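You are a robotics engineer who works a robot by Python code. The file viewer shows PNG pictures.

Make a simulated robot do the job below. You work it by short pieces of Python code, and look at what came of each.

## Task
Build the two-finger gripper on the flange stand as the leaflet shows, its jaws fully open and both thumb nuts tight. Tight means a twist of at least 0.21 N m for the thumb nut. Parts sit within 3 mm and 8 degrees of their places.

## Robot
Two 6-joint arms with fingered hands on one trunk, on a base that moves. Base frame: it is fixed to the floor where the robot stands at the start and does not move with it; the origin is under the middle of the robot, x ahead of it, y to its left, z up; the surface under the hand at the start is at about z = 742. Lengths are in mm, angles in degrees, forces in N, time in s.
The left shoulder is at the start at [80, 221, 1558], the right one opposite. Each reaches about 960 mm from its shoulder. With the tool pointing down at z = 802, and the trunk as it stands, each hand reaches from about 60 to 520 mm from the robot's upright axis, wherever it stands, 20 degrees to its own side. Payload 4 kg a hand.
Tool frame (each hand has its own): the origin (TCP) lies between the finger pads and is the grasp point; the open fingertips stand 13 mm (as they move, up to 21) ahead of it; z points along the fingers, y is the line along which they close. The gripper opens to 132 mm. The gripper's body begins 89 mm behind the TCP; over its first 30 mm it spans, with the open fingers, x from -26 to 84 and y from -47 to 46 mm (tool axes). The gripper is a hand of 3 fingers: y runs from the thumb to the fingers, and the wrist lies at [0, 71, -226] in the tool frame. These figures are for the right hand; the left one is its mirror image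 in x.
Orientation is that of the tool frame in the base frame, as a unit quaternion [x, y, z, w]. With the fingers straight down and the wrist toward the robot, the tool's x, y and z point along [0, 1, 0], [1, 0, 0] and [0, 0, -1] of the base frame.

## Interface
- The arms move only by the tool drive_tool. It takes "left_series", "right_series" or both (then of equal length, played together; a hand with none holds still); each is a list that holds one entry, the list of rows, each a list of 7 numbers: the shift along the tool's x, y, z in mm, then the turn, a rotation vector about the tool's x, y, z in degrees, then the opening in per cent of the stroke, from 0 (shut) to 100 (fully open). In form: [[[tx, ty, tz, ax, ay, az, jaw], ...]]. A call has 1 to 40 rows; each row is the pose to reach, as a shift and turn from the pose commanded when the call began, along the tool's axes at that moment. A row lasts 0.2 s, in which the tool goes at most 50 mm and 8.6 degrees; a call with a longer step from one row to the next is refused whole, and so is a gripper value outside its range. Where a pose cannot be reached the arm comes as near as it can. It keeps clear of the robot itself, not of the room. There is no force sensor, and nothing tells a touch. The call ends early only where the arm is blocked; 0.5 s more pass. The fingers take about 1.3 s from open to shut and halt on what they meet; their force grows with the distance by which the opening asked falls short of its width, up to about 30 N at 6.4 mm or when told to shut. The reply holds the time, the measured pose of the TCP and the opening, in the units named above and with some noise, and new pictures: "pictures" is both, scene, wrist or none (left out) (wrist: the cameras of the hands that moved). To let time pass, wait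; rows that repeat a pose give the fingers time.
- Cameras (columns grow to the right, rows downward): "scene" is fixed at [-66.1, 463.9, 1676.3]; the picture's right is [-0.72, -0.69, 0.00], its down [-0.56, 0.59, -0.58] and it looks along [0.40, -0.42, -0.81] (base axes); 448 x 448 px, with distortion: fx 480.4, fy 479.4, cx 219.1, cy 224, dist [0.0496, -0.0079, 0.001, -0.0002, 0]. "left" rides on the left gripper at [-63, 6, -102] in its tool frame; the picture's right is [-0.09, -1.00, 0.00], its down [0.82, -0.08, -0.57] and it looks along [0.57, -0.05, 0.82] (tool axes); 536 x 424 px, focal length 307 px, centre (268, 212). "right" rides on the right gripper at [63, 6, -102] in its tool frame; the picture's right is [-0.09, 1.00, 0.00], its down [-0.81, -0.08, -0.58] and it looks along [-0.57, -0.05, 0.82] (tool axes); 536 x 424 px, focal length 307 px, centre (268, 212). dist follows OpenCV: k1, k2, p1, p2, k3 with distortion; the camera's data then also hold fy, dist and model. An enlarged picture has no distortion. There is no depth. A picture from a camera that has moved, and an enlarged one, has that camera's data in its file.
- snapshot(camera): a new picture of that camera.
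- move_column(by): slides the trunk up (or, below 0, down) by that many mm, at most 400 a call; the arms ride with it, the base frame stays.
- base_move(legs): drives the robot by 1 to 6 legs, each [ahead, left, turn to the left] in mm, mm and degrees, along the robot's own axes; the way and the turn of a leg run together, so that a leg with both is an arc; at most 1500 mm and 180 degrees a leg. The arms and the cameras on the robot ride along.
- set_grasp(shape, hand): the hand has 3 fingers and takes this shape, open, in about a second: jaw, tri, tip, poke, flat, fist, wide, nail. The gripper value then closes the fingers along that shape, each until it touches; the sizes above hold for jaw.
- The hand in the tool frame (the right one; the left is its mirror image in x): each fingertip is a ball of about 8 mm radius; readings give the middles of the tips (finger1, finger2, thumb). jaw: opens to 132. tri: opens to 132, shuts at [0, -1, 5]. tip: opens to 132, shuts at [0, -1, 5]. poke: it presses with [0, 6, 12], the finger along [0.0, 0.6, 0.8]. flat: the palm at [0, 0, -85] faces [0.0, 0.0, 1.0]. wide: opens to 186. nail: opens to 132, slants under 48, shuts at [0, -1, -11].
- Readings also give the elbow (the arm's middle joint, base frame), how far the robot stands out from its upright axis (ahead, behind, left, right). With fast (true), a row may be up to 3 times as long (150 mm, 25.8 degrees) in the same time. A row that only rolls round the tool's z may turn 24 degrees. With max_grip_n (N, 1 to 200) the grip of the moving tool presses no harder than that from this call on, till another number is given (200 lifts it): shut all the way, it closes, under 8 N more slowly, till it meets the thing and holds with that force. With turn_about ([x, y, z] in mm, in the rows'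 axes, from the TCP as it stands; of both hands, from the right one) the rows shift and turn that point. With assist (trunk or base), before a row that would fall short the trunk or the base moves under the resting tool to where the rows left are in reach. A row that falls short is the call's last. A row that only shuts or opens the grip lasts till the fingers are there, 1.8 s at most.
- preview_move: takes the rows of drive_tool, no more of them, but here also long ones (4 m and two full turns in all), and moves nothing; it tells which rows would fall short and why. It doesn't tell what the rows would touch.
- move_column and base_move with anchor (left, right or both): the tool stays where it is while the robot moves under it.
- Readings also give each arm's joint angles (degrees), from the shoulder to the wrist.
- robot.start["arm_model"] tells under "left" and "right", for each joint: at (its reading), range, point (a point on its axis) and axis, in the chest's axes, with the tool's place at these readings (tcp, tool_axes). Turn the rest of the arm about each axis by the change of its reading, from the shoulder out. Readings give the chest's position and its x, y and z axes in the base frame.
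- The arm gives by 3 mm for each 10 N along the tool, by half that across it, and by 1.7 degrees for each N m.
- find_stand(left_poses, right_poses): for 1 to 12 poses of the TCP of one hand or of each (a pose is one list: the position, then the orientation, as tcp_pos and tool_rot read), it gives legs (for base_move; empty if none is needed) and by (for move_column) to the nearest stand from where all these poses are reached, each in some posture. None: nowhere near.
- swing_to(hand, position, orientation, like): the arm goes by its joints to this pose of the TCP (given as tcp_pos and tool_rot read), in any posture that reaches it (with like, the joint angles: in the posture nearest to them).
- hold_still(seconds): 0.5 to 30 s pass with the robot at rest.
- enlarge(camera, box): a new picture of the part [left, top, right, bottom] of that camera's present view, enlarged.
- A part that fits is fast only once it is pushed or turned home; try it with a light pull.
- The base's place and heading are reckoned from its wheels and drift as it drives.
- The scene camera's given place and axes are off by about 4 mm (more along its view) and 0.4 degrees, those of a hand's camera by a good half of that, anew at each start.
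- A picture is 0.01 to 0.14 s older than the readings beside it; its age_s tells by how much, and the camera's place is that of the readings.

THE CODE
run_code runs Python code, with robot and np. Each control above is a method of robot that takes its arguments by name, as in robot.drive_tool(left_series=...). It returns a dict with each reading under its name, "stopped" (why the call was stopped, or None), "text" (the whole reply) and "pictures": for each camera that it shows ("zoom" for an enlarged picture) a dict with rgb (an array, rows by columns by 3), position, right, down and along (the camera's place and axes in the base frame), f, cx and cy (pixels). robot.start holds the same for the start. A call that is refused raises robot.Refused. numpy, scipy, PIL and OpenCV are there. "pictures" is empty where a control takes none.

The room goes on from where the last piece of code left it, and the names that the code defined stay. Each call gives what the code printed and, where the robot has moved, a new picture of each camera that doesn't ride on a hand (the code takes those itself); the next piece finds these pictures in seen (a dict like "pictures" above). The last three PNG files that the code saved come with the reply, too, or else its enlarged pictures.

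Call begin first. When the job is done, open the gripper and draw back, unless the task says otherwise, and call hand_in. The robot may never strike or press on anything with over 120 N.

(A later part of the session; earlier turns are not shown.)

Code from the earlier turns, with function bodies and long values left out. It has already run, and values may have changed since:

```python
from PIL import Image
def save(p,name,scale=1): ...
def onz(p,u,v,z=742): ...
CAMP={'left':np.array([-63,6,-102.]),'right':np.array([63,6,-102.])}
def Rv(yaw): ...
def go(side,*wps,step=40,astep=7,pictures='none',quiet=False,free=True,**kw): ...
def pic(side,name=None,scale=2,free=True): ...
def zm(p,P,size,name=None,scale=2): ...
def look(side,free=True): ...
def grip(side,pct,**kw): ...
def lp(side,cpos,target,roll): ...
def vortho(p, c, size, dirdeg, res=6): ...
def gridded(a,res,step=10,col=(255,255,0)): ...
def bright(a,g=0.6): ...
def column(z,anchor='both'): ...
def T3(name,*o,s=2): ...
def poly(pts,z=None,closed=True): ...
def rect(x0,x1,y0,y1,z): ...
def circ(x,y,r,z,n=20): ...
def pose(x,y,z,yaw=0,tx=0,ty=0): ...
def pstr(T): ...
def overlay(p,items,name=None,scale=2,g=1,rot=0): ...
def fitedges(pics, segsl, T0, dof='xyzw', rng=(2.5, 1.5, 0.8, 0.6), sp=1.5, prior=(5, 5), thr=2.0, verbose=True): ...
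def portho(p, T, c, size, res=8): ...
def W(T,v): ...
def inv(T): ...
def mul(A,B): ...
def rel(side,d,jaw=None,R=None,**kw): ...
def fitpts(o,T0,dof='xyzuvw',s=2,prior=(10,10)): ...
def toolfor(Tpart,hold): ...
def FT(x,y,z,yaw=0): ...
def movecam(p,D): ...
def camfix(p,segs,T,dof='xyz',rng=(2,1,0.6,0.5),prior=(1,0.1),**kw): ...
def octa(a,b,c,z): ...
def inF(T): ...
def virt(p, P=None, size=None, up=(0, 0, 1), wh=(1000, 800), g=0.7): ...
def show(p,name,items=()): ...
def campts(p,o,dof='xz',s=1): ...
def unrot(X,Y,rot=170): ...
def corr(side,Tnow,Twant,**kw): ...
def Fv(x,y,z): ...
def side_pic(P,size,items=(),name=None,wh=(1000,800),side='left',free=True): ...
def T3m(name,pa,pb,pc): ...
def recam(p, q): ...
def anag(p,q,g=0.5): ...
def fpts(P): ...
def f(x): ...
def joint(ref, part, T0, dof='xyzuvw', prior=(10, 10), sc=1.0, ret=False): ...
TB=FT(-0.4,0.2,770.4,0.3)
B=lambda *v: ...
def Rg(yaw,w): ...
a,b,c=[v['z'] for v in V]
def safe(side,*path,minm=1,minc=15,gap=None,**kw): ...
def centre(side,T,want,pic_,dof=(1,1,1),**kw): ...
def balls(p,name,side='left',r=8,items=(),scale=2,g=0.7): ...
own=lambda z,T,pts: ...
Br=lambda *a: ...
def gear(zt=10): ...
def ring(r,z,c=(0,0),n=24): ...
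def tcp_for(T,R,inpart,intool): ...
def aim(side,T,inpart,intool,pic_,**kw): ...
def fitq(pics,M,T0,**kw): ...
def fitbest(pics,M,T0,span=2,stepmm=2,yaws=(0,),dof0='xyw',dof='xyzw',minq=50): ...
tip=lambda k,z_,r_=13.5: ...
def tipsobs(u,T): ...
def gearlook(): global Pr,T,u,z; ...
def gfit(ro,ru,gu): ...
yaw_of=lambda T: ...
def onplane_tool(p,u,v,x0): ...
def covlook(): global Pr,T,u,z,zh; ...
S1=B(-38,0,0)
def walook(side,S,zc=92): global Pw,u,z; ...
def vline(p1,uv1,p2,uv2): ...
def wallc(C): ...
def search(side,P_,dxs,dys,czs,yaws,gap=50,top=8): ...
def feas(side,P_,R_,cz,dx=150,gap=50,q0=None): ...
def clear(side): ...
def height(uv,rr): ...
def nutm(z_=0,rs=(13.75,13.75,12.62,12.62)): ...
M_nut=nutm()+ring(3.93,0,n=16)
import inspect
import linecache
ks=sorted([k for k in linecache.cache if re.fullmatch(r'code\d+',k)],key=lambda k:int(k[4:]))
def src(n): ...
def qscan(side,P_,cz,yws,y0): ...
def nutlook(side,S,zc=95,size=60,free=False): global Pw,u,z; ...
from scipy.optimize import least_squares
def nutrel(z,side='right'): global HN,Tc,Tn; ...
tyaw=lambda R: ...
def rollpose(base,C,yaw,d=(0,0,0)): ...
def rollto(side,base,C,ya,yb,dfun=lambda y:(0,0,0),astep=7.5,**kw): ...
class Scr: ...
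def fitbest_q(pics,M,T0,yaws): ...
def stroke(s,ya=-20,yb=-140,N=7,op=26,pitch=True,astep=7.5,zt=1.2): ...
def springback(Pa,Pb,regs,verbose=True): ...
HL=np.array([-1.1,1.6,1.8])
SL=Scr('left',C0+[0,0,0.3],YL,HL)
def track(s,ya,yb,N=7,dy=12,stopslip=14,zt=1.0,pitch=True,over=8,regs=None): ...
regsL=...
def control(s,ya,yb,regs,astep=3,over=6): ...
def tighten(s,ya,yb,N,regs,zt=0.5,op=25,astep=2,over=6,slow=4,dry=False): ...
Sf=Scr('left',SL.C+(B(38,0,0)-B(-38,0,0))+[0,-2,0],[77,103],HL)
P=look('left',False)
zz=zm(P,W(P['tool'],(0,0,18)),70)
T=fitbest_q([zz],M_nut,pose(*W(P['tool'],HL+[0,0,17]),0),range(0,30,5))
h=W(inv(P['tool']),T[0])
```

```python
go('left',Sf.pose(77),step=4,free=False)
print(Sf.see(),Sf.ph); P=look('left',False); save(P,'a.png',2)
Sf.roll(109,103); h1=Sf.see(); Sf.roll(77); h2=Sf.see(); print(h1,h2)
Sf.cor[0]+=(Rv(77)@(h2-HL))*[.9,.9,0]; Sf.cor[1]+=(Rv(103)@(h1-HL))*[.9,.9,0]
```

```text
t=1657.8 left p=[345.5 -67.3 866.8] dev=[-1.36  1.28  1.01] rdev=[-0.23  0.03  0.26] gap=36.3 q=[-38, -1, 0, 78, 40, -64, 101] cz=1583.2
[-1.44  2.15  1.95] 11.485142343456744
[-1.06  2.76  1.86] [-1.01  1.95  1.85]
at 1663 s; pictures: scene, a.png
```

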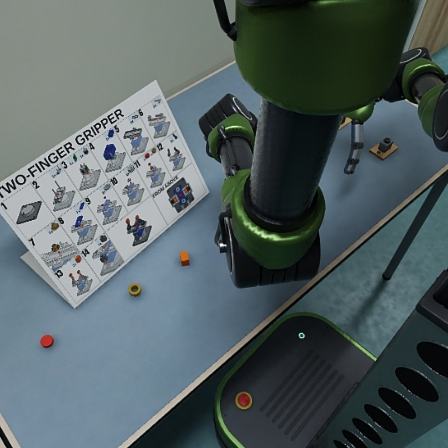

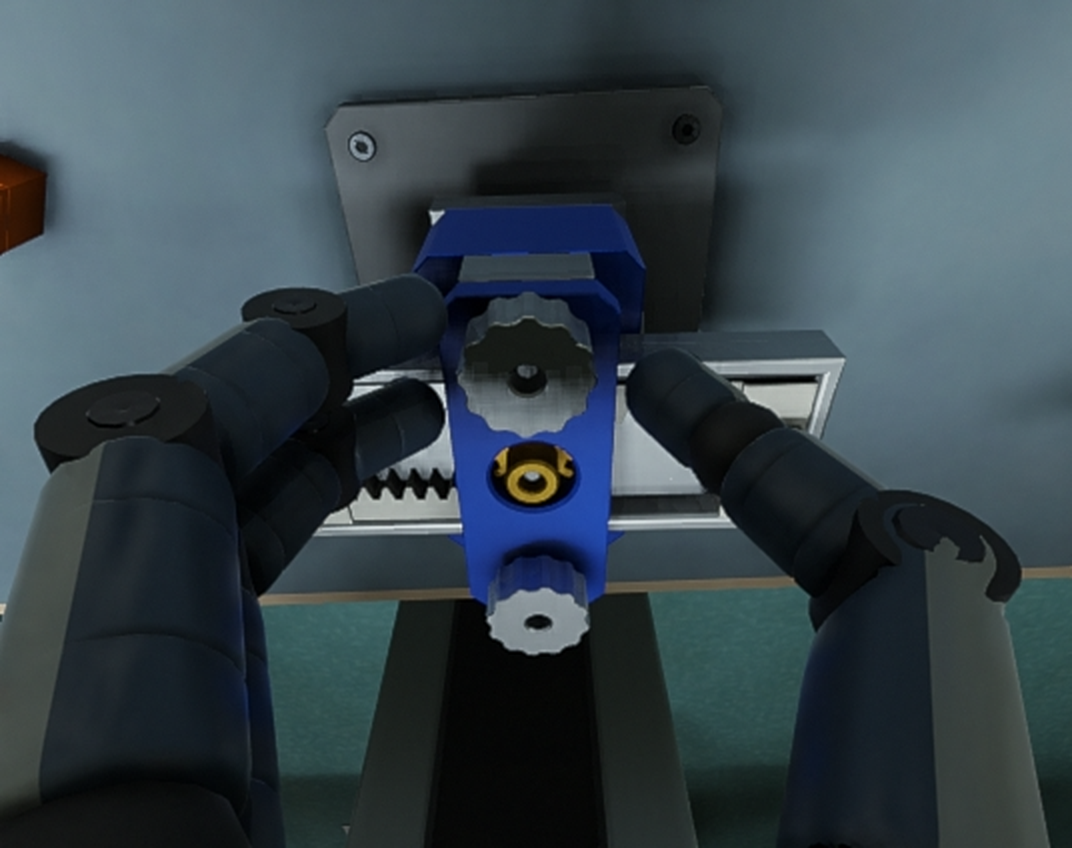

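```python
regsF=[((320,75,730,175),(2,749.5)),((325,175,385,265),(2,749.5)),((665,175,730,320),(2,749.5)),((0,135,55,255),(2,755)),((320,580,465,612),(2,741.5)),((615,572,750,600),(2,741.5)),((1035,555,1072,588),(2,741.5)),((350,670,700,845),(0,30))]
for N in (16,24,200):
    o_=tighten(Sf,103,77,N,regsF,zt=0.7)
u=side_pic(B(0,0,45),170,[],'a.png',side='right')
```

```text
start [-0.74  1.6  -0.08] ph 7.4 nut yaw 20.8
 grip 0 gap 21.5 [[-12.2, 17.6, 5.1], [12.1, 17.3, 4.6], [-0.1, -18.9, 2.7]] 
t=1673.5 left p=[346.7 -67.9 865.8] dev=[0.43 0.24 1.27] rdev=[ 0.21 -0.14  0.37] gap=20.4 q=[-38, -1, 0, 78, 40, -64, 102] cz=1582.0
 grip 25 gap 33.2 [[-11.9, 24.8, 4.8], [12.1, 24.5, 4.1], [0.0, -24.5, 3.6]] 
  t 1673.5 shift [-0.93  0.39  0.74] turn [-0.03  0.03 -0.18]
  t 1674.0 shift [-0.52  0.2   0.21] turn [-0.05  0.01 -0.19]
  t 1674.5 shift [-0.5   0.15  0.16] turn [-0.04 -0.   -0.18]
end [-2.3   2.15  0.85] nut yaw 0.5, turned 20.4 (mod 30) of 26
start [-1.3   1.56  0.51] ph -2.2 nut yaw 30.5
 grip 0 gap 20.0 [[-12.1, 17.6, 4.8], [12.3, 15.7, 4.5], [0.1, -17.1, 3.2]] 
t=1686.3 left p=[345.3 -69.1 866.4] dev=[-1.28 -1.54  2.48] rdev=[-0.01 -0.11  0.83] gap=20.3 q=[-38, -1, 0, 78, 40, -63, 102] cz=1582.0
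 grip 25 gap 33.4 [[-12.0, 23.9, 4.7], [11.8, 24.0, 4.5], [-0.3, -24.2, 4.2]] 
  t 1686.3 shift [ 0.22 -0.5   0.77] turn [-0.11  0.   -0.58]
  t 1686.8 shift [ 0.21 -0.47  0.79] turn [-0.09  0.05 -0.23]
  t 1687.3 shift [ 0.18 -0.45  0.81] turn [-0.08  0.04 -0.24]
end [-1.2   1.79  0.59] nut yaw 9.0, turned 21.5 (mod 30) of 26
start [-1.1   1.94  0.31] ph -10.6 nut yaw 8.9
 grip 0 gap 20.3 [[-11.6, 18.1, 4.4], [12.1, 15.4, 5.3], [-0.1, -18.3, 2.3]] 
t=1698.6 left p=[344.8 -67.1 865.3] dev=[-1.79  1.12  1.58] rdev=[ 0.23 -0.03  0.48] gap=20.4 q=[-39, -1, 0, 78, 40, -63, 102] cz=1582.1
 grip 25 gap 32.9 [[-12.1, 24.7, 6.5], [12.3, 24.8, 6.1], [-0.6, -25.0, 4.6]] 
  t 1698.6 shift [ 0.85  0.2  -0.25] turn [ 0.02 -0.   -0.48]
  t 1699.1 shift [ 0.83  0.17 -0.07] turn [-0.13 -0.02 -0.26]
  t 1699.6 shift [ 0.82  0.14 -0.09] turn [-0.14 -0.03 -0.26]
end [-2.33  2.35 -0.82] nut yaw -0.6, turned 9.5 (mod 30) of 26
at 1703 s; pictures: scene, b.png, a.png
```

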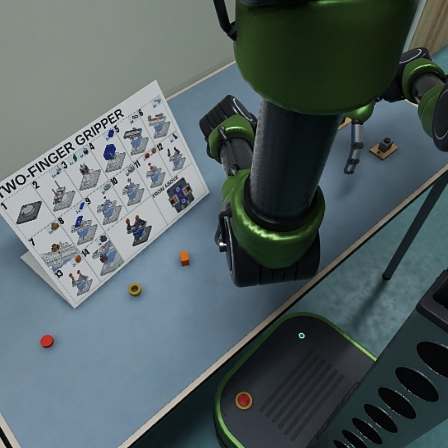

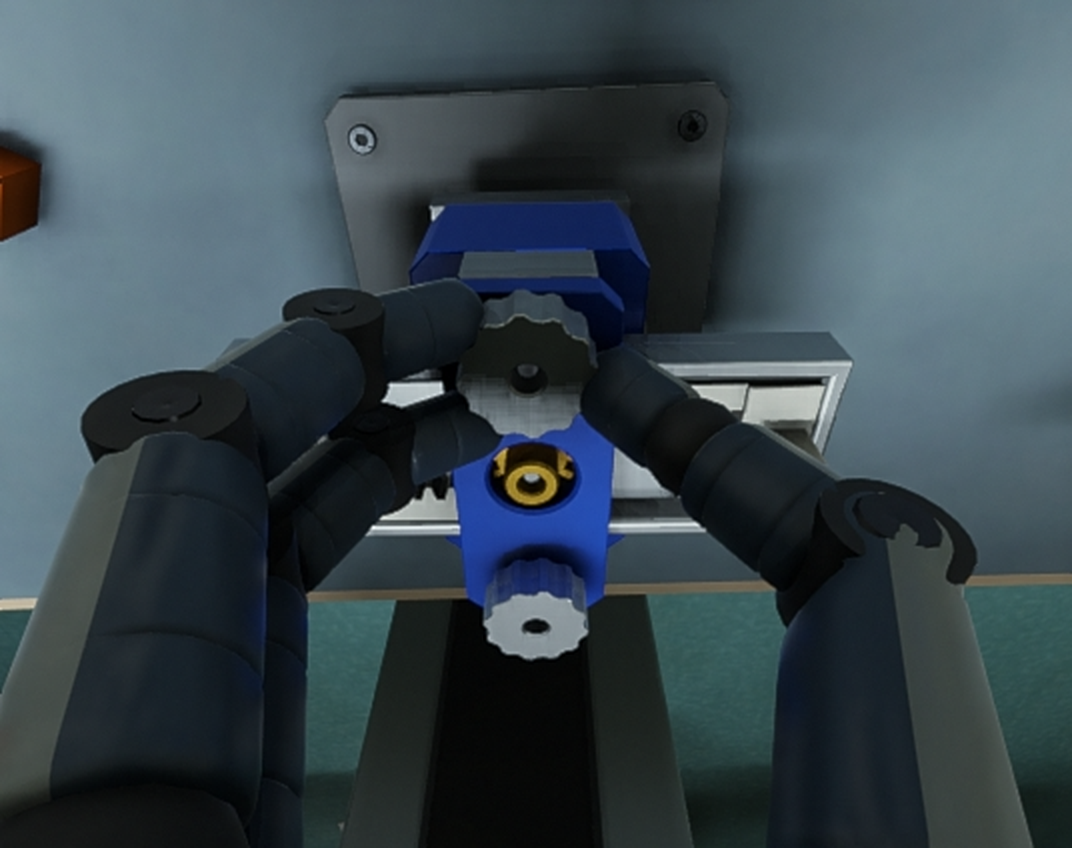

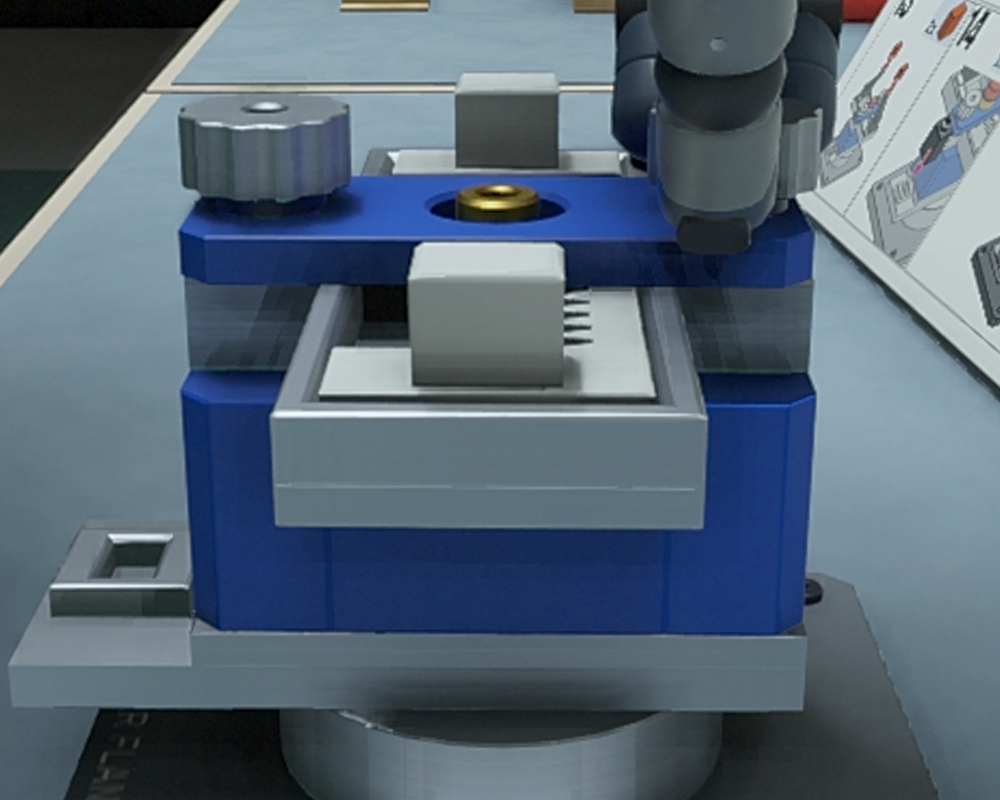

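```python
def bestya(s,lo=90,hi=111,want=-3):
    ph=lambda y:(y-yaw_of(s.T)-15+15)%30-15
    c=np.arange(lo,hi+.1,1.); return float(c[np.argmin([abs(((y-yaw_of(s.T))%30-15)-want)-0.02*(y-lo) for y in c])])
print(Sf.ph,(77-yaw_of(Sf.T))%30-15)
for i in range(2):
    ya=bestya(Sf); print('ya',ya)
    o_=tighten(Sf,ya,77,200,regsF,zt=1.0,over=5)
u=side_pic(B(0,0,45),170,[],'a.png',side='right')
```

```text
2.8287567960178706 2.6120279986024713
ya 101.0
start [-1.36  1.76  1.39] ph -3.4 nut yaw -0.5
 grip 0 gap 20.7 [[-11.8, 16.9, 5.0], [11.7, 16.1, 5.3], [-0.2, -18.0, 3.0]] 
t=1713.8 left p=[347.  -67.  866.5] dev=[0.07 0.8  0.99] rdev=[-0.01 -0.11  0.83] gap=20.7 q=[-38, -1, 0, 78, 40, -63, 102] cz=1581.6
 grip 25 gap 32.7 [[-11.8, 24.6, 6.2], [12.7, 24.1, 4.9], [0.0, -24.7, 4.0]] 
  t 1713.8 shift [ 0.17 -0.26  1.38] turn [ 0.07 -0.09 -0.51]
  t 1714.3 shift [ 0.19 -0.29  1.38] turn [-0.18  0.04 -0.33]
  t 1714.8 shift [ 0.19 -0.29  1.37] turn [-0.17  0.03 -0.34]
end [-1.22  1.41  2.25] nut yaw 11.0, turned 18.5 (mod 30) of 24
ya 111.0
start [-0.73  1.86  0.76] ph -4.7 nut yaw 11.1
 grip 0 gap 19.6 [[-12.3, 17.4, 5.4], [11.4, 16.9, 4.6], [-0.4, -17.3, 3.7]] 
t=1727.0 left p=[347.6 -67.6 866.7] dev=[0.55 0.14 1.83] rdev=[ 0.21 -0.14  0.83] gap=20.0 q=[-38, -1, 0, 78, 40, -63, 102] cz=1581.6
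 grip 25 gap 34.0 [[-12.3, 25.2, 6.2], [12.1, 23.1, 5.5], [-0.2, -25.9, 4.1]] 
  t 1727.0 shift [-0.81  0.07  0.88] turn [ 0.15 -0.31 -1.06]
  t 1727.5 shift [-0.73 -0.    0.97] turn [-0.06 -0.04 -0.4 ]
  t 1728.0 shift [-0.73  0.    0.94] turn [-0.06 -0.04 -0.4 ]
end [-1.51  1.53  1.41] nut yaw 13.3, turned 27.8 (mod 30) of 34
at 1731 s; pictures: scene, b.png, a.png
```

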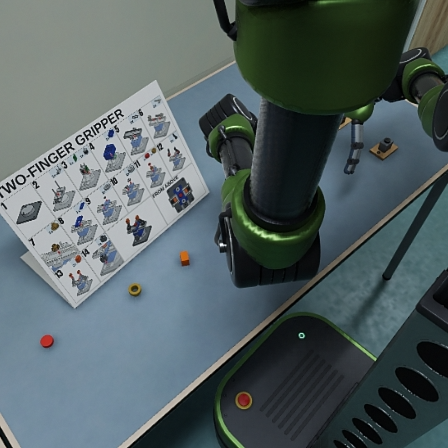

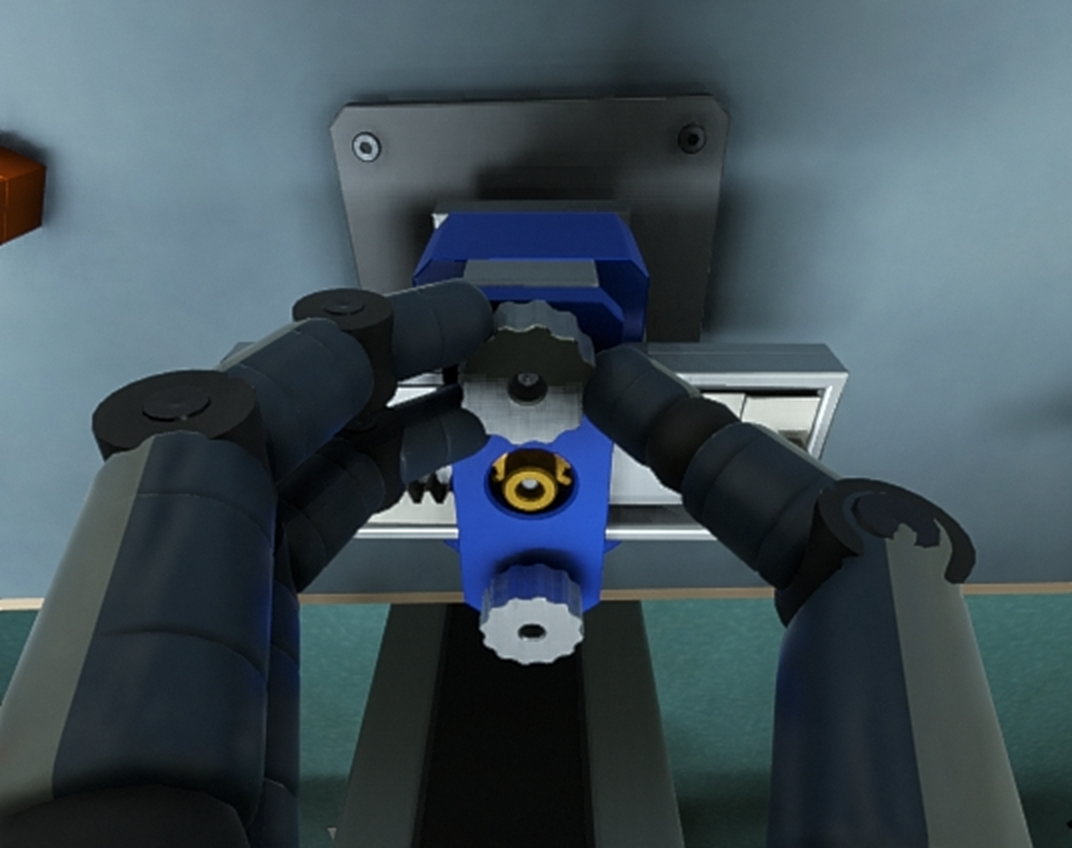

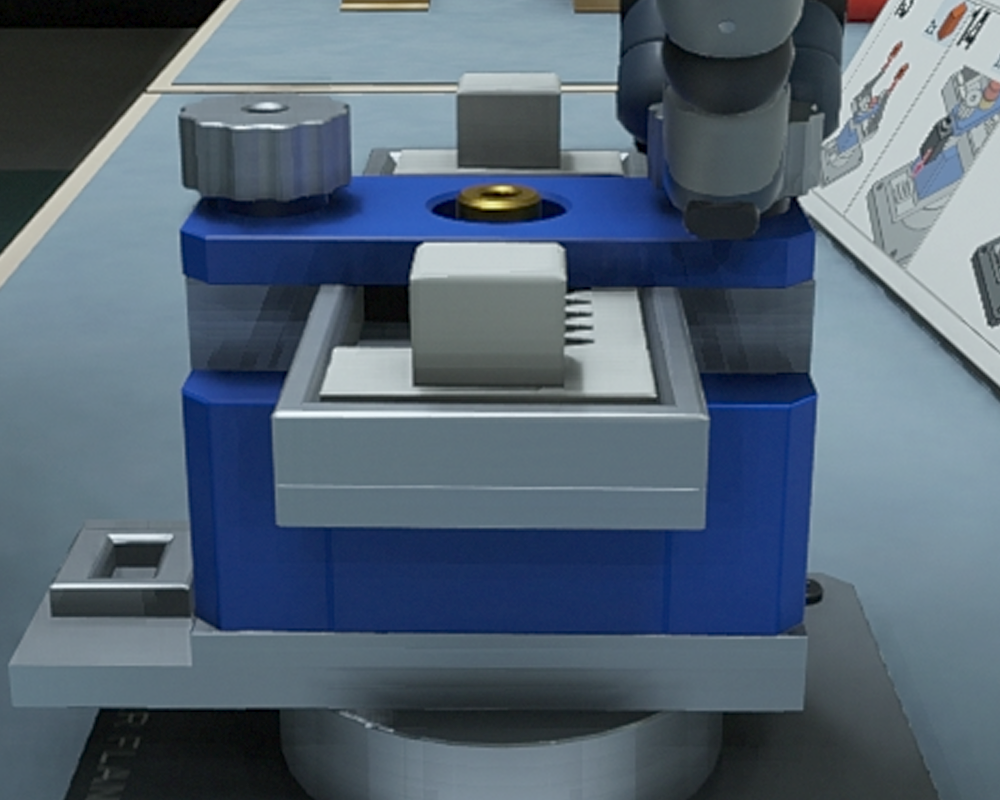

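```python
ya=bestya(Sf); print('ya',ya)
o_=tighten(Sf,ya,max(77,ya-30),200,regsF,zt=0.8,over=5) if ya-77>30 else tighten(Sf,ya,77,200,regsF,zt=0.8,over=5)
u=side_pic(B(0,0,45),170,[],'a.png',side='right')
```

```text
ya 111.0
start [-1.13  1.45  0.59] ph -6.9 nut yaw 13.4
 grip 0 gap 19.0 [[-11.7, 17.2, 5.3], [12.2, 16.4, 5.3], [-0.2, -17.3, 3.0]] 
t=1739.3 left p=[345.7 -67.4 866.5] dev=[-1.53  0.44  1.63] rdev=[0.01 0.11 0.28] gap=19.2 q=[-39, -2, 0, 79, 40, -61, 105] cz=1581.8
 grip 25 gap 32.9 [[-12.3, 24.8, 5.4], [11.8, 24.7, 4.9], [-0.8, -25.3, 4.4]] 
  t 1739.3 shift [1.96 0.38 1.05] turn [-0.14  0.07 -0.65]
  t 1739.8 shift [1.97 0.36 1.16] turn [-0.12  0.11 -0.22]
  t 1740.3 shift [1.96 0.36 1.19] turn [-0.12  0.12 -0.22]
end [-1.44  1.71  1.06] nut yaw 0.7, turned 12.7 (mod 30) of 30
at 1743 s; pictures: scene, b.png, a.png
```

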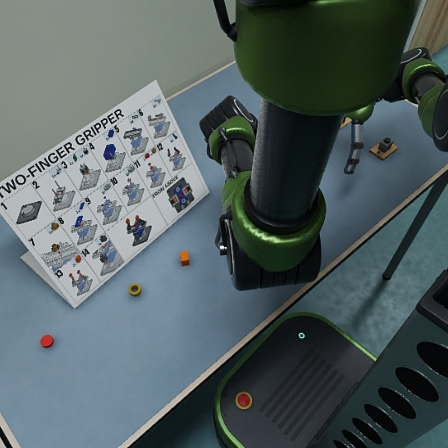

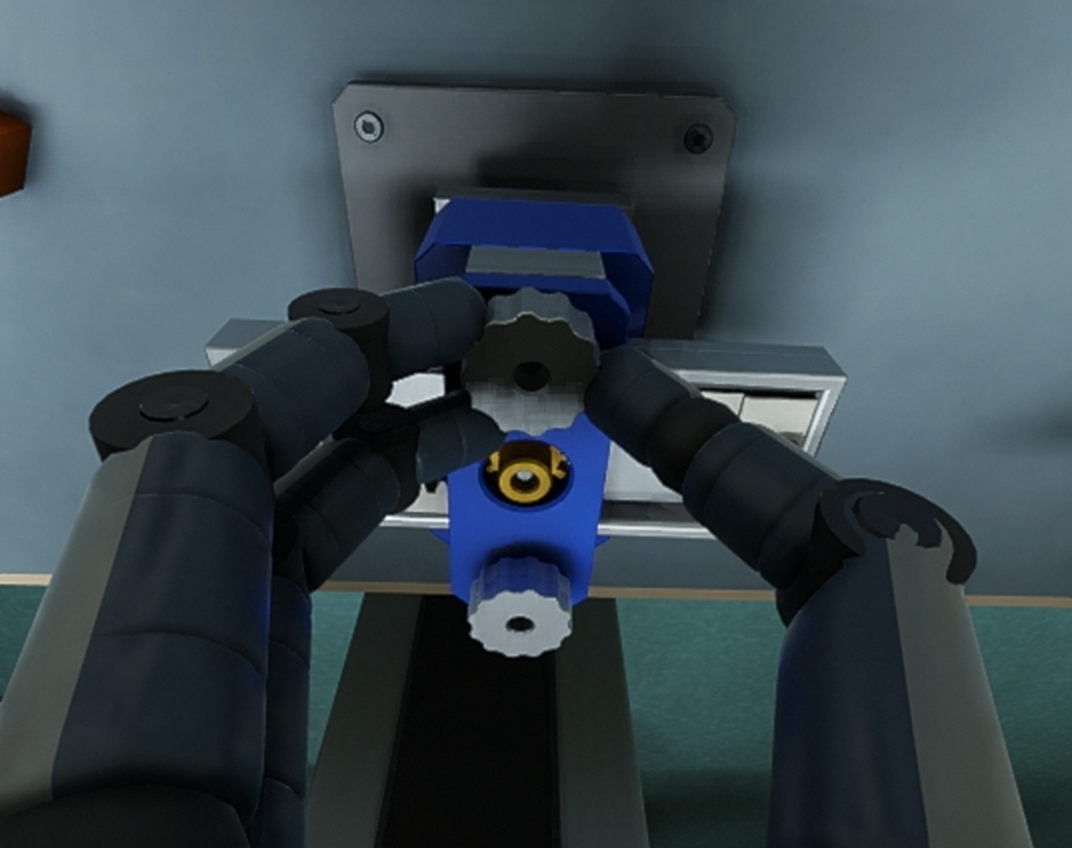

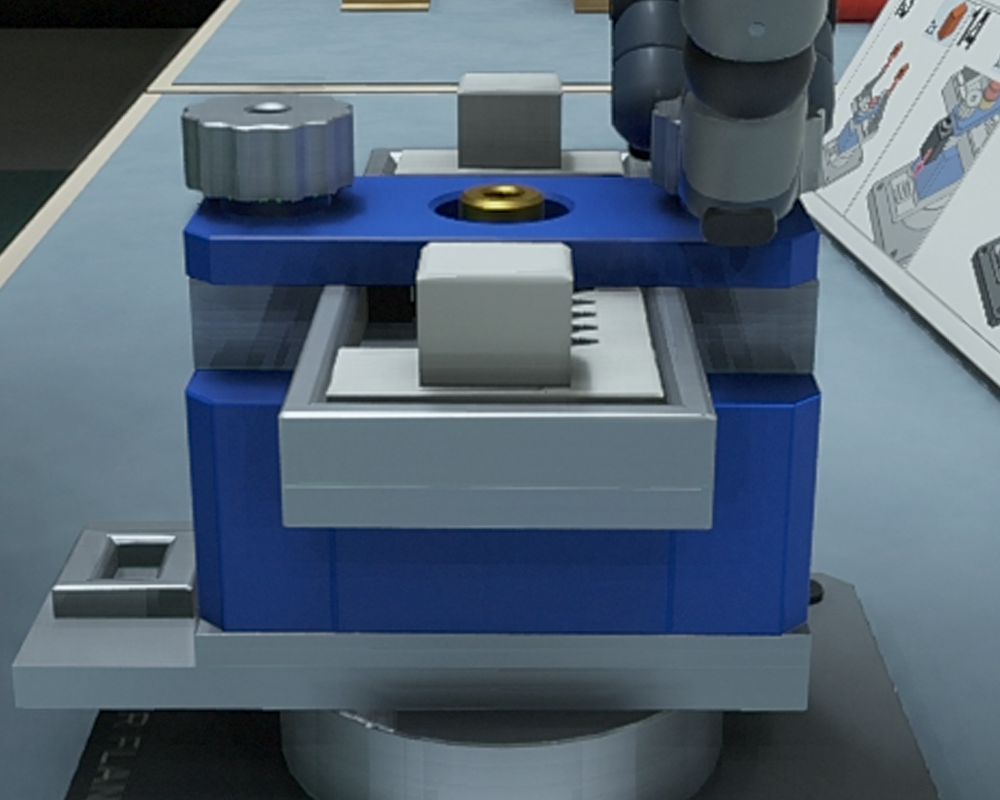

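```python
ya=bestya(Sf,88,106,want=-1); print('ya',ya)
o_=tighten(Sf,ya,ya-16,200,regsF,zt=0.8,over=5)
u=side_pic(B(0,0,45),170,[],'a.png',side='right')
```

```text
ya 105.0
start [-1.45  1.71  0.75] ph -0.5 nut yaw 30.8
 grip 0 gap 18.6 [[-12.5, 18.1, 5.0], [12.0, 15.8, 5.3], [-0.7, -16.7, 3.2]] 
t=1751.8 left p=[347.5 -69.  865.5] dev=[-0.45 -0.31  2.04] rdev=[-0.11  0.    0.89] gap=19.2 q=[-40, -3, 0, 80, 37, -55, 114] cz=1581.9
 grip 25 gap 34.1 [[-11.5, 24.6, 4.7], [12.1, 25.1, 5.2], [0.1, -26.0, 4.4]] 
  t 1751.8 shift [ 0.41 -0.9  -0.11] turn [-0.07 -0.03 -0.59]
  t 1752.3 shift [ 0.4  -0.86 -0.16] turn [-0.04  0.04 -0.6 ]
  t 1752.8 shift [ 0.4  -0.77 -0.12] turn [-0.    0.05 -0.61]
end [-0.86  1.74 -0.29] nut yaw 24.5, turned 6.2 (mod 30) of 16
at 1756 s; pictures: scene, b.png, a.png
```

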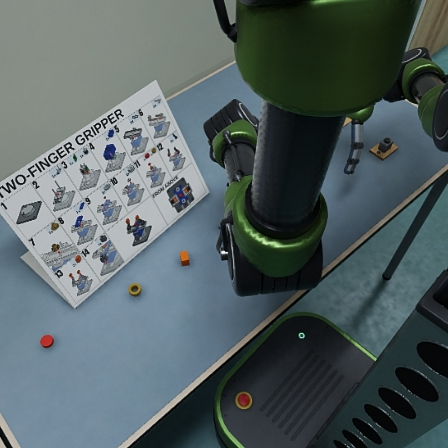

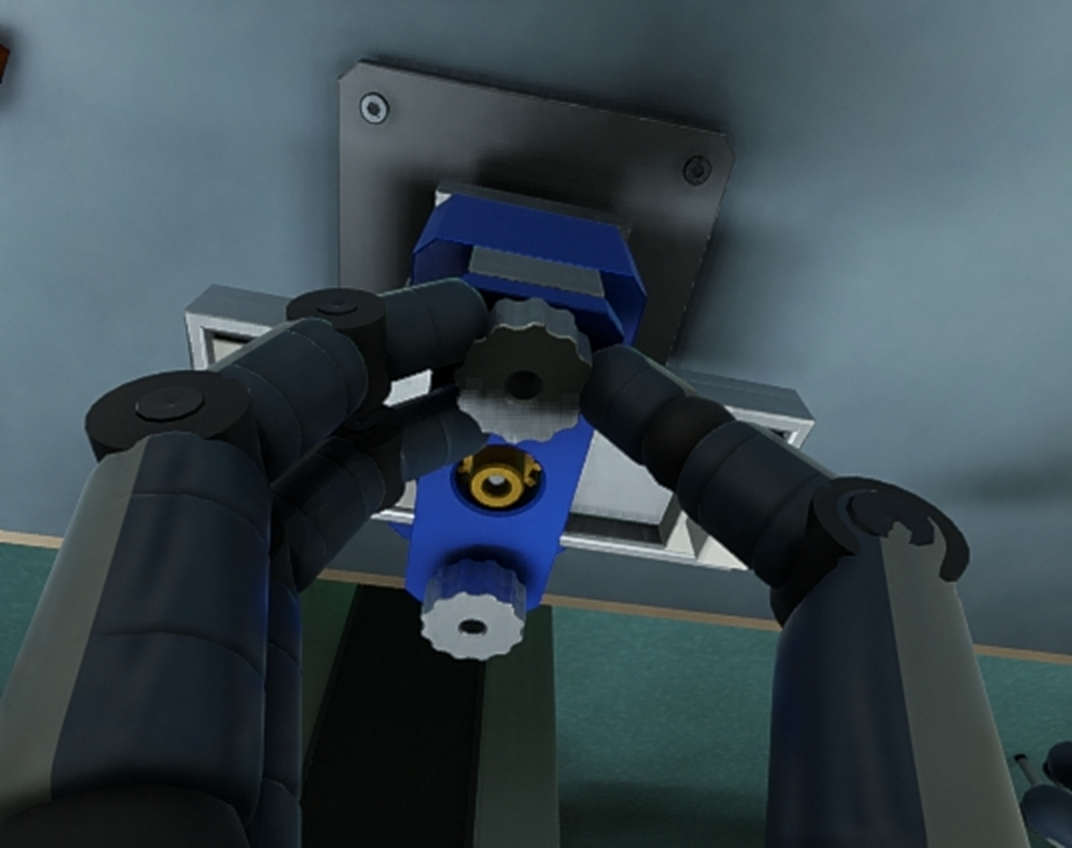

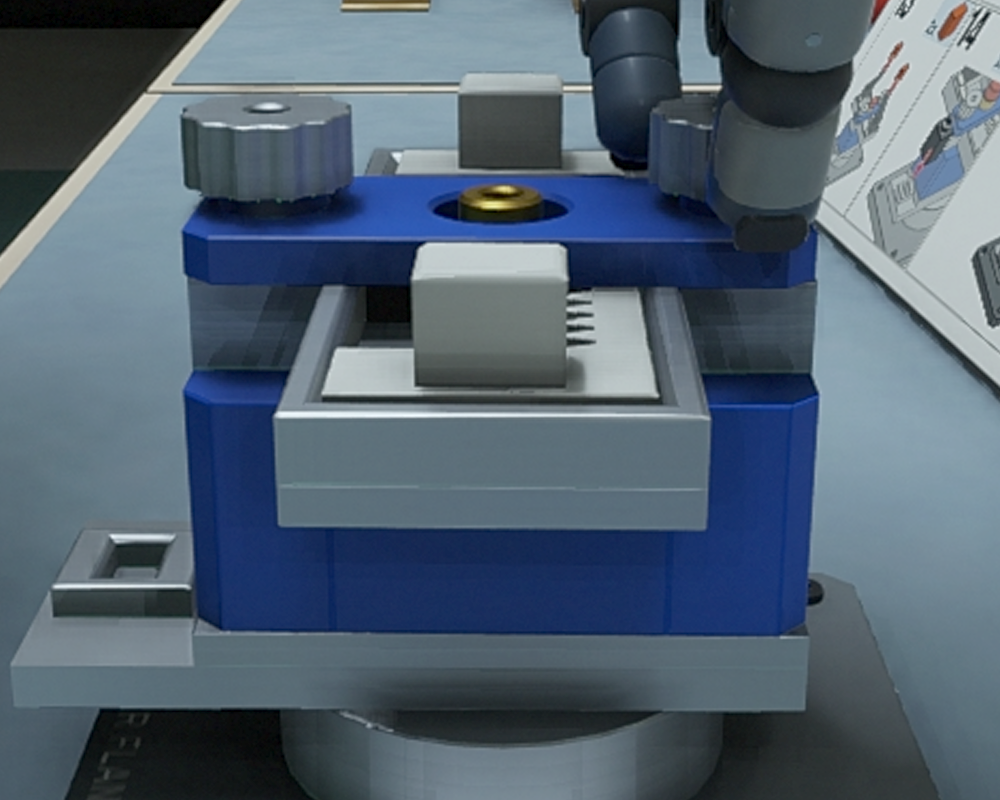

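```python
grip('left',28); yc=Sf.yaw
safe('left',Sf.pose(yc,35),step=10,gap=38)
safe('left',SL.pose(yc,35),SL.pose(yc,18),step=15,gap=38); SL.yaw=yc
P=look('left',False); zz=zm(P,W(P['tool'],(0,0,18)),70); T=fitbest_q([zz],M_nut,pose(*W(P['tool'],HL+[0,0,17]),0),range(0,30,5)); h=W(inv(P['tool']),T[0]); print(h)
assert np.linalg.norm(h[:2]-HL[:2])<3
SL.C+=Rv(yc)@(h-[HL[0],HL[1],19.2]); go('left',SL.pose(yc),step=4,free=False)
print(SL.see(),yaw_of(SL.T))
ya=bestya(SL,82,106,want=-1); print('ya',ya)
o_=tighten(SL,ya,ya-15,200,regsL,zt=0.8,over=5)
u=side_pic(B(0,0,45),170,[],'a.png',side='right')
```

```text
grip 28 gap 37.3 [[-11.5, 25.6, 5.6], [12.0, 26.1, 5.4], [0.2, -27.1, 3.5]] 
t=1757.3 left p=[346.4 -68.5 901.1] dev=[-1.55  0.19  2.64] rdev=[-0.12 -0.11  0.31] gap=37.8 q=[-40, -5, 0, 88, 35, -60, 117] cz=1582.3
t=1759.4 left p=[271.  -59.8 884. ] dev=[-1.1  -0.03  0.94] rdev=[-0.11  0.    0.31] gap=37.8 q=[-48, -13, 0, 93, 33, -53, 124] cz=1582.3
[-1.76  1.38 19.26]
t=1761.2 left p=[273.9 -59.5 866.1] dev=[1.14 0.5  1.1 ] rdev=[-0.11  0.    0.31] gap=37.8 q=[-48, -12, 0, 89, 34, -50, 121] cz=1582.3
[-0.48  1.47  0.76] 14.520388539938518
ya 89.0
start [-1.31  1.85 -0.13] ph -0.3 nut yaw 14.4
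 grip 0 gap 20.7 [[-11.8, 17.1, 4.9], [11.6, 16.3, 3.7], [-0.1, -17.3, 2.3]] 
t=1770.4 left p=[269.2 -60.3 865.7] dev=[-2.09  0.3   0.97] rdev=[ 0.23 -0.03  0.94] gap=20.5 q=[-46, -10, 0, 87, 39, -60, 106] cz=1582.3
 grip 25 gap 33.9 [[-12.3, 24.4, 5.7], [12.7, 24.2, 5.0], [-0.4, -25.1, 4.7]] 
  t 1770.4 shift [-0.58  0.69  1.  ] turn [-0.09 -0.04 -1.18]
  t 1770.9 shift [-0.55  0.66  1.  ] turn [-0.14  0.   -0.75]
  t 1771.4 shift [-0.61  0.69  0.99] turn [-0.18  0.01 -0.76]
end [-1.09  2.98  0.49] nut yaw 6.1, turned 8.3 (mod 30) of 15
at 1775 s; pictures: scene, b.png, a.png
```

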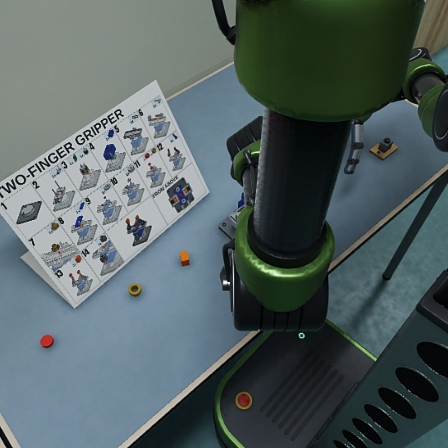

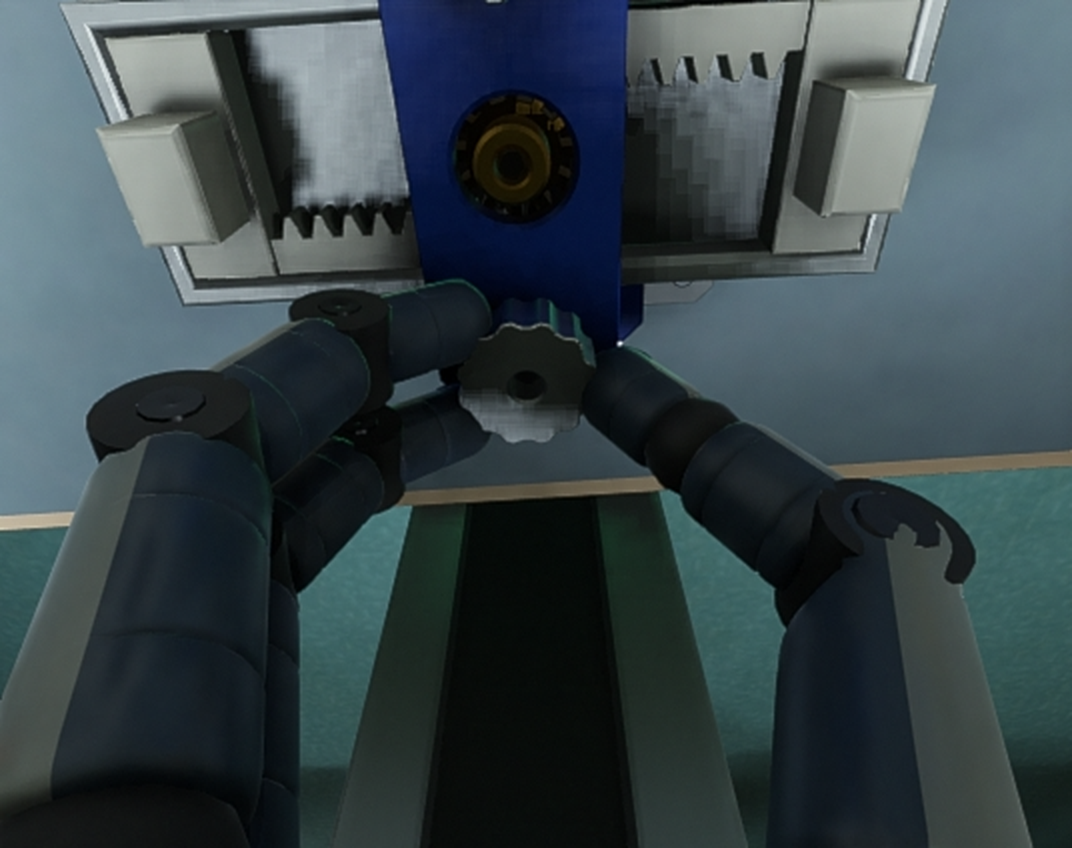

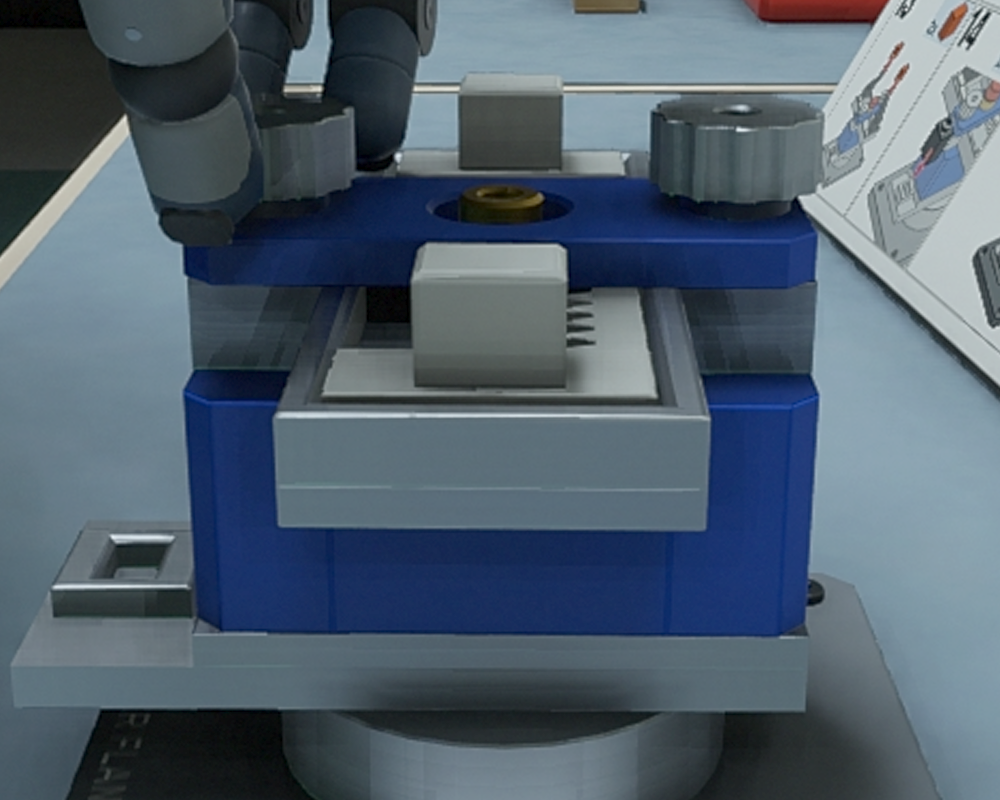

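```python
grip('left',28)
safe('left',SL.pose(SL.yaw,32),step=10,gap=38)
Rt=Rv(85); cp=B(0,0,0); Tt=(np.array([cp[0],cp[1],0])-(Rt@CAMP['left'])*[1,1,0]+[0,0,895],Rt); print(Tt[0])
safe('left',Tt,step=15,gap=38)
Pl=look('left'); z=zm(Pl,B(0,0,79),50); print(z['position'])
Th,q1=fitq([z],ring(12.0,0),pose(*B(0,0,78.3)),dof='xy',rng=(2.5,1.5,0.8)); 
Tu,q2=fitq([z],ring(6.5,0),pose(*B(0,0,81)),dof='xy',rng=(2.5,1.5,0.8)); print(Th[0],q1,Tu[0],q2,TB[1].T@(Tu[0]-Th[0]))
overlay(z,[(ring(12,0),Th),(ring(6.5,0),Tu)],'a.png',g=0.55)
```

```text
grip 28 gap 37.1 [[-12.1, 25.9, 6.0], [12.1, 26.2, 5.3], [0.0, -28.1, 4.6]] 
t=1776.8 left p=[270.7 -61.5 898.8] dev=[-0.59 -0.9   2.07] rdev=[-0.02 -0.11  0.13] gap=37.1 q=[-46, -11, 0, 94, 38, -65, 109] cz=1582.3
[247.64 -64.85 895.  ]
t=1777.7 left p=[248.4 -65.3 897.7] dev=[ 0.76 -0.45  2.7 ] rdev=[ 0.11 -0.12  0.3 ] gap=37.1 q=[-52, -14, 0, 96, 32, -55, 125] cz=1581.4
[ 313.06  -63.94 1000.08]
[312.18 -62.52 848.7 ] 35.0 [310.39 -64.33 851.4 ] 41.0 [-1.64 -1.95  2.7 ]
at 1778 s; pictures: scene, a.png
```

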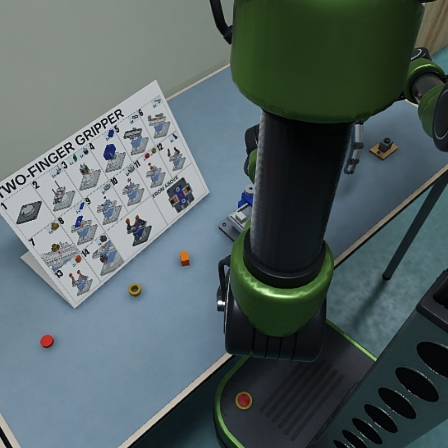

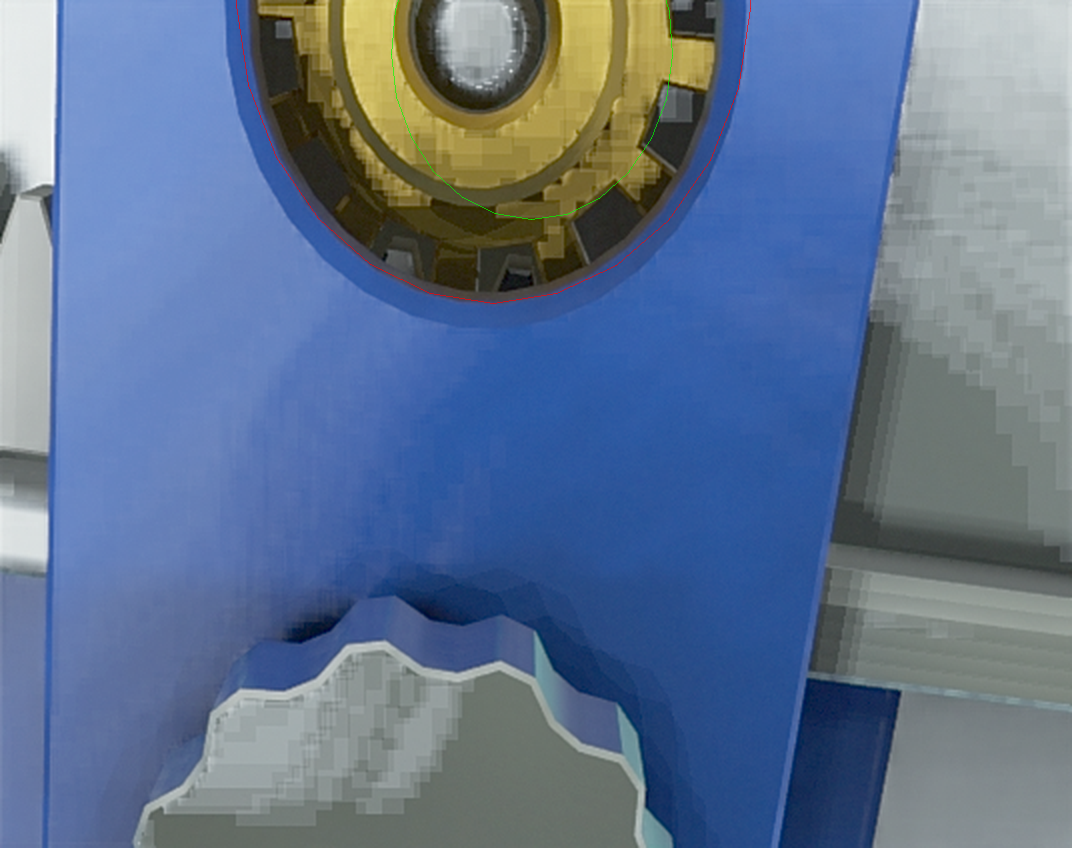

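```python
rel('left',(22,0,0),step=12)
Pl=look('left'); z=zm(Pl,B(0,0,79),45); print(z['position'])
a=portho(z,pose(*B(0,0,78.5),yaw_of(TB)),(0,0),(32,32),res=25) 
Image.fromarray(bright(a,0.6)).save('a.png'); print(a.shape); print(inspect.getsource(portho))
```

```text
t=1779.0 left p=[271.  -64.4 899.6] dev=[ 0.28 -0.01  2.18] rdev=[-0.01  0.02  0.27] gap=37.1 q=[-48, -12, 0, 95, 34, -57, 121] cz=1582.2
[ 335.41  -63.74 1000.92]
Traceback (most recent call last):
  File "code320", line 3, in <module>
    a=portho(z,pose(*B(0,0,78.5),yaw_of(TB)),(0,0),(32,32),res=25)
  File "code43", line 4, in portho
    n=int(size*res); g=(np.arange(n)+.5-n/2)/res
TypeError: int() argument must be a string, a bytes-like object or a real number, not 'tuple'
at 1779 s; pictures: scene, 3254_zoom.png
```

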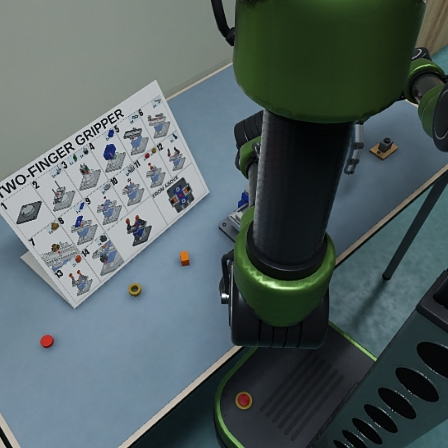

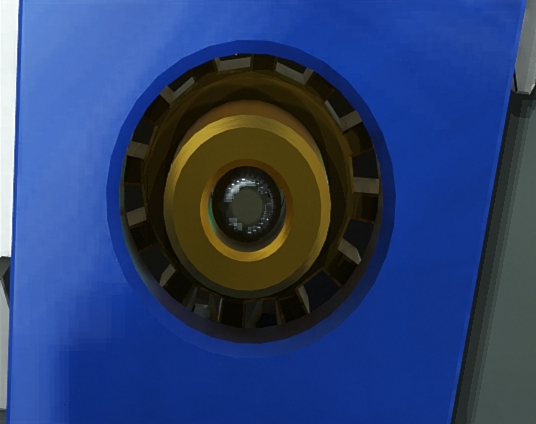

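```python
def circ(p,pts,zz):
    X=np.array([W(inv(TB),onz(p,a,b,zz))[:2] for a,b in pts]); o=least_squares(lambda c:np.linalg.norm(X-c[:2],axis=1)-c[2],[*X.mean(0),8]); return o.x,np.abs(o.fun).max()
print('hole',circ(z,[(107,195),(395,190),(245,40),(250,358),(140,85),(360,85)],B(0,0,78)[2]))
print('hub',circ(z,[(175,205),(321,205),(249,127),(248,291)],B(0,0,81)[2]))
a=portho(z,pose(*B(0,0,78.5),yaw_of(TB)),(0,0),32,res=25); Image.fromarray(bright(a,0.6)).save('a.png')
```

```text
hole (array([ 0.19,  1.52, 12.31]), np.float64(0.3007738797408326))
hub (array([0.15, 1.74, 6.13]), np.float64(0.07239114377086597))
Traceback (most recent call last):
  File "code321", line 5, in <module>
    a=portho(z,pose(*B(0,0,78.5),yaw_of(TB)),(0,0),32,res=25); Image.fromarray(bright(a,0.6)).save('a.png')
  File "code43", line 5, in portho
    P=np.stack([c[0]-g[:,None]+0*g[None,:],c[1]-g[None,:]+0*g[:,None],np.full((n,n),c[2],float)],-1)@T[1].T+T[0]
                                                                                    ~^^^
IndexError: tuple index out of range
at 1779 s; pictures: none, as the robot has not moved
```

```python
safe('left',((300,60,915),Rv(85)),((330,190,900),Rv(95)),gap=40)
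ps=pic('scene')
r=robot.enlarge(camera='scene',box=[30,125,210,305]); Image.fromarray(r['pictures']['zoom']['rgb']).resize((1100,1100),Image.LANCZOS).save('a.png')
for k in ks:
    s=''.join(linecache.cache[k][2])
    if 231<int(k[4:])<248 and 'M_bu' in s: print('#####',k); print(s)
print([(yw,feas('left',(400,241,757),Rv(yw),1582,dx=0,gap=40)) for yw in (70,90,110,130)])
import glob,os; print(sorted(glob.glob('*.png'),key=os.path.getmtime)[:60])
```

```text
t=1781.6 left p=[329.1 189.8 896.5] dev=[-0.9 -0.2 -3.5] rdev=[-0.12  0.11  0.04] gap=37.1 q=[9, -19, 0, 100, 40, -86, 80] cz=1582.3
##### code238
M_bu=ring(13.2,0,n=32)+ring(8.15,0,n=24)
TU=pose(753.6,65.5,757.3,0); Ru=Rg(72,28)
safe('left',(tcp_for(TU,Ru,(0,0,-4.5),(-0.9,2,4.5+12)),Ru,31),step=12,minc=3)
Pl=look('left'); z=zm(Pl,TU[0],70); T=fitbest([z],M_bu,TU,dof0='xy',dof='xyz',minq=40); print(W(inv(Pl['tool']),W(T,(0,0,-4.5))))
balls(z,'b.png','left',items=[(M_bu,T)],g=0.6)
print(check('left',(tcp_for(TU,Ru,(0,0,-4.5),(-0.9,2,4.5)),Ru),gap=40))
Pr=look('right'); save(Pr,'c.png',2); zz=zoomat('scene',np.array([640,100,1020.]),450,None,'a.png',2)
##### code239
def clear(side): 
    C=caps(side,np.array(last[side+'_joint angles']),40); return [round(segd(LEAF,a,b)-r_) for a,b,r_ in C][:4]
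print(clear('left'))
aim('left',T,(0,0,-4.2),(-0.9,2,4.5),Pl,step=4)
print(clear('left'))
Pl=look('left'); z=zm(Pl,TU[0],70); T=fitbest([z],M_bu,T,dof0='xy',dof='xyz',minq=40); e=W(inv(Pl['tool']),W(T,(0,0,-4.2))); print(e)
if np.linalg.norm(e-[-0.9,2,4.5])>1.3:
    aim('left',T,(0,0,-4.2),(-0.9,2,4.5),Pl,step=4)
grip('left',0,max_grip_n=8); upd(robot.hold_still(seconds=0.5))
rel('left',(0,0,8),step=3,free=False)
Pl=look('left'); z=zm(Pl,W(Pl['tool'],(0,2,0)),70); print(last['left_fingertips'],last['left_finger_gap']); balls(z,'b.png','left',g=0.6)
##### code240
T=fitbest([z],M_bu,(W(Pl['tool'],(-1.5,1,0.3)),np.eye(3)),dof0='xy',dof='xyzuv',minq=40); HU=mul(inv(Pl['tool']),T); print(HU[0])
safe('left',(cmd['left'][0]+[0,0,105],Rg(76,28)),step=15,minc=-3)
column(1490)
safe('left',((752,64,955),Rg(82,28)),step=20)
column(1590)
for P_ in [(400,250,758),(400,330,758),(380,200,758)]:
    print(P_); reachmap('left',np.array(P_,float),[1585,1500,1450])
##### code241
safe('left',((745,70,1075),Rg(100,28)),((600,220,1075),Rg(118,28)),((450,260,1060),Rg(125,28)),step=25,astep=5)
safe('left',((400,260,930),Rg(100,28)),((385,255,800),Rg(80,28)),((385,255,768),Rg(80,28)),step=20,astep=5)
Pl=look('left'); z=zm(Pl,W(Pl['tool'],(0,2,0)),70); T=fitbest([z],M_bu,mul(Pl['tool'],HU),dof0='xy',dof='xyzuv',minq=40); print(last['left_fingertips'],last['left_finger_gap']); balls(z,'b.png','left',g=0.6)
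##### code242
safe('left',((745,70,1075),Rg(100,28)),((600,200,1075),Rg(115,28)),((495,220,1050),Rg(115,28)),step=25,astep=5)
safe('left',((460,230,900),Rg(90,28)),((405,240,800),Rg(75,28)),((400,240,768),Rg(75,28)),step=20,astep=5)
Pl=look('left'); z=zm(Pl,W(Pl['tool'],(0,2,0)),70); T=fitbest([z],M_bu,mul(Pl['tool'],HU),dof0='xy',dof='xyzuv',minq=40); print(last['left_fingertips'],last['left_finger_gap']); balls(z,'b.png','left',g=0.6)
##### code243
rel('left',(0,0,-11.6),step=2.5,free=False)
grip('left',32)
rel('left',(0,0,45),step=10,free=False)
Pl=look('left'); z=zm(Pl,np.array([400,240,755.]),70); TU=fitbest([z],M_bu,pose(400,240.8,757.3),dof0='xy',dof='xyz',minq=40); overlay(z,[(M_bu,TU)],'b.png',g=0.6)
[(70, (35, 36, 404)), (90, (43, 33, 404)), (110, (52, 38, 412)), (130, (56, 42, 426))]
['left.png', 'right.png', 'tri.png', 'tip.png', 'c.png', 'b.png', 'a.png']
at 1782 s; pictures: scene, a.png
```

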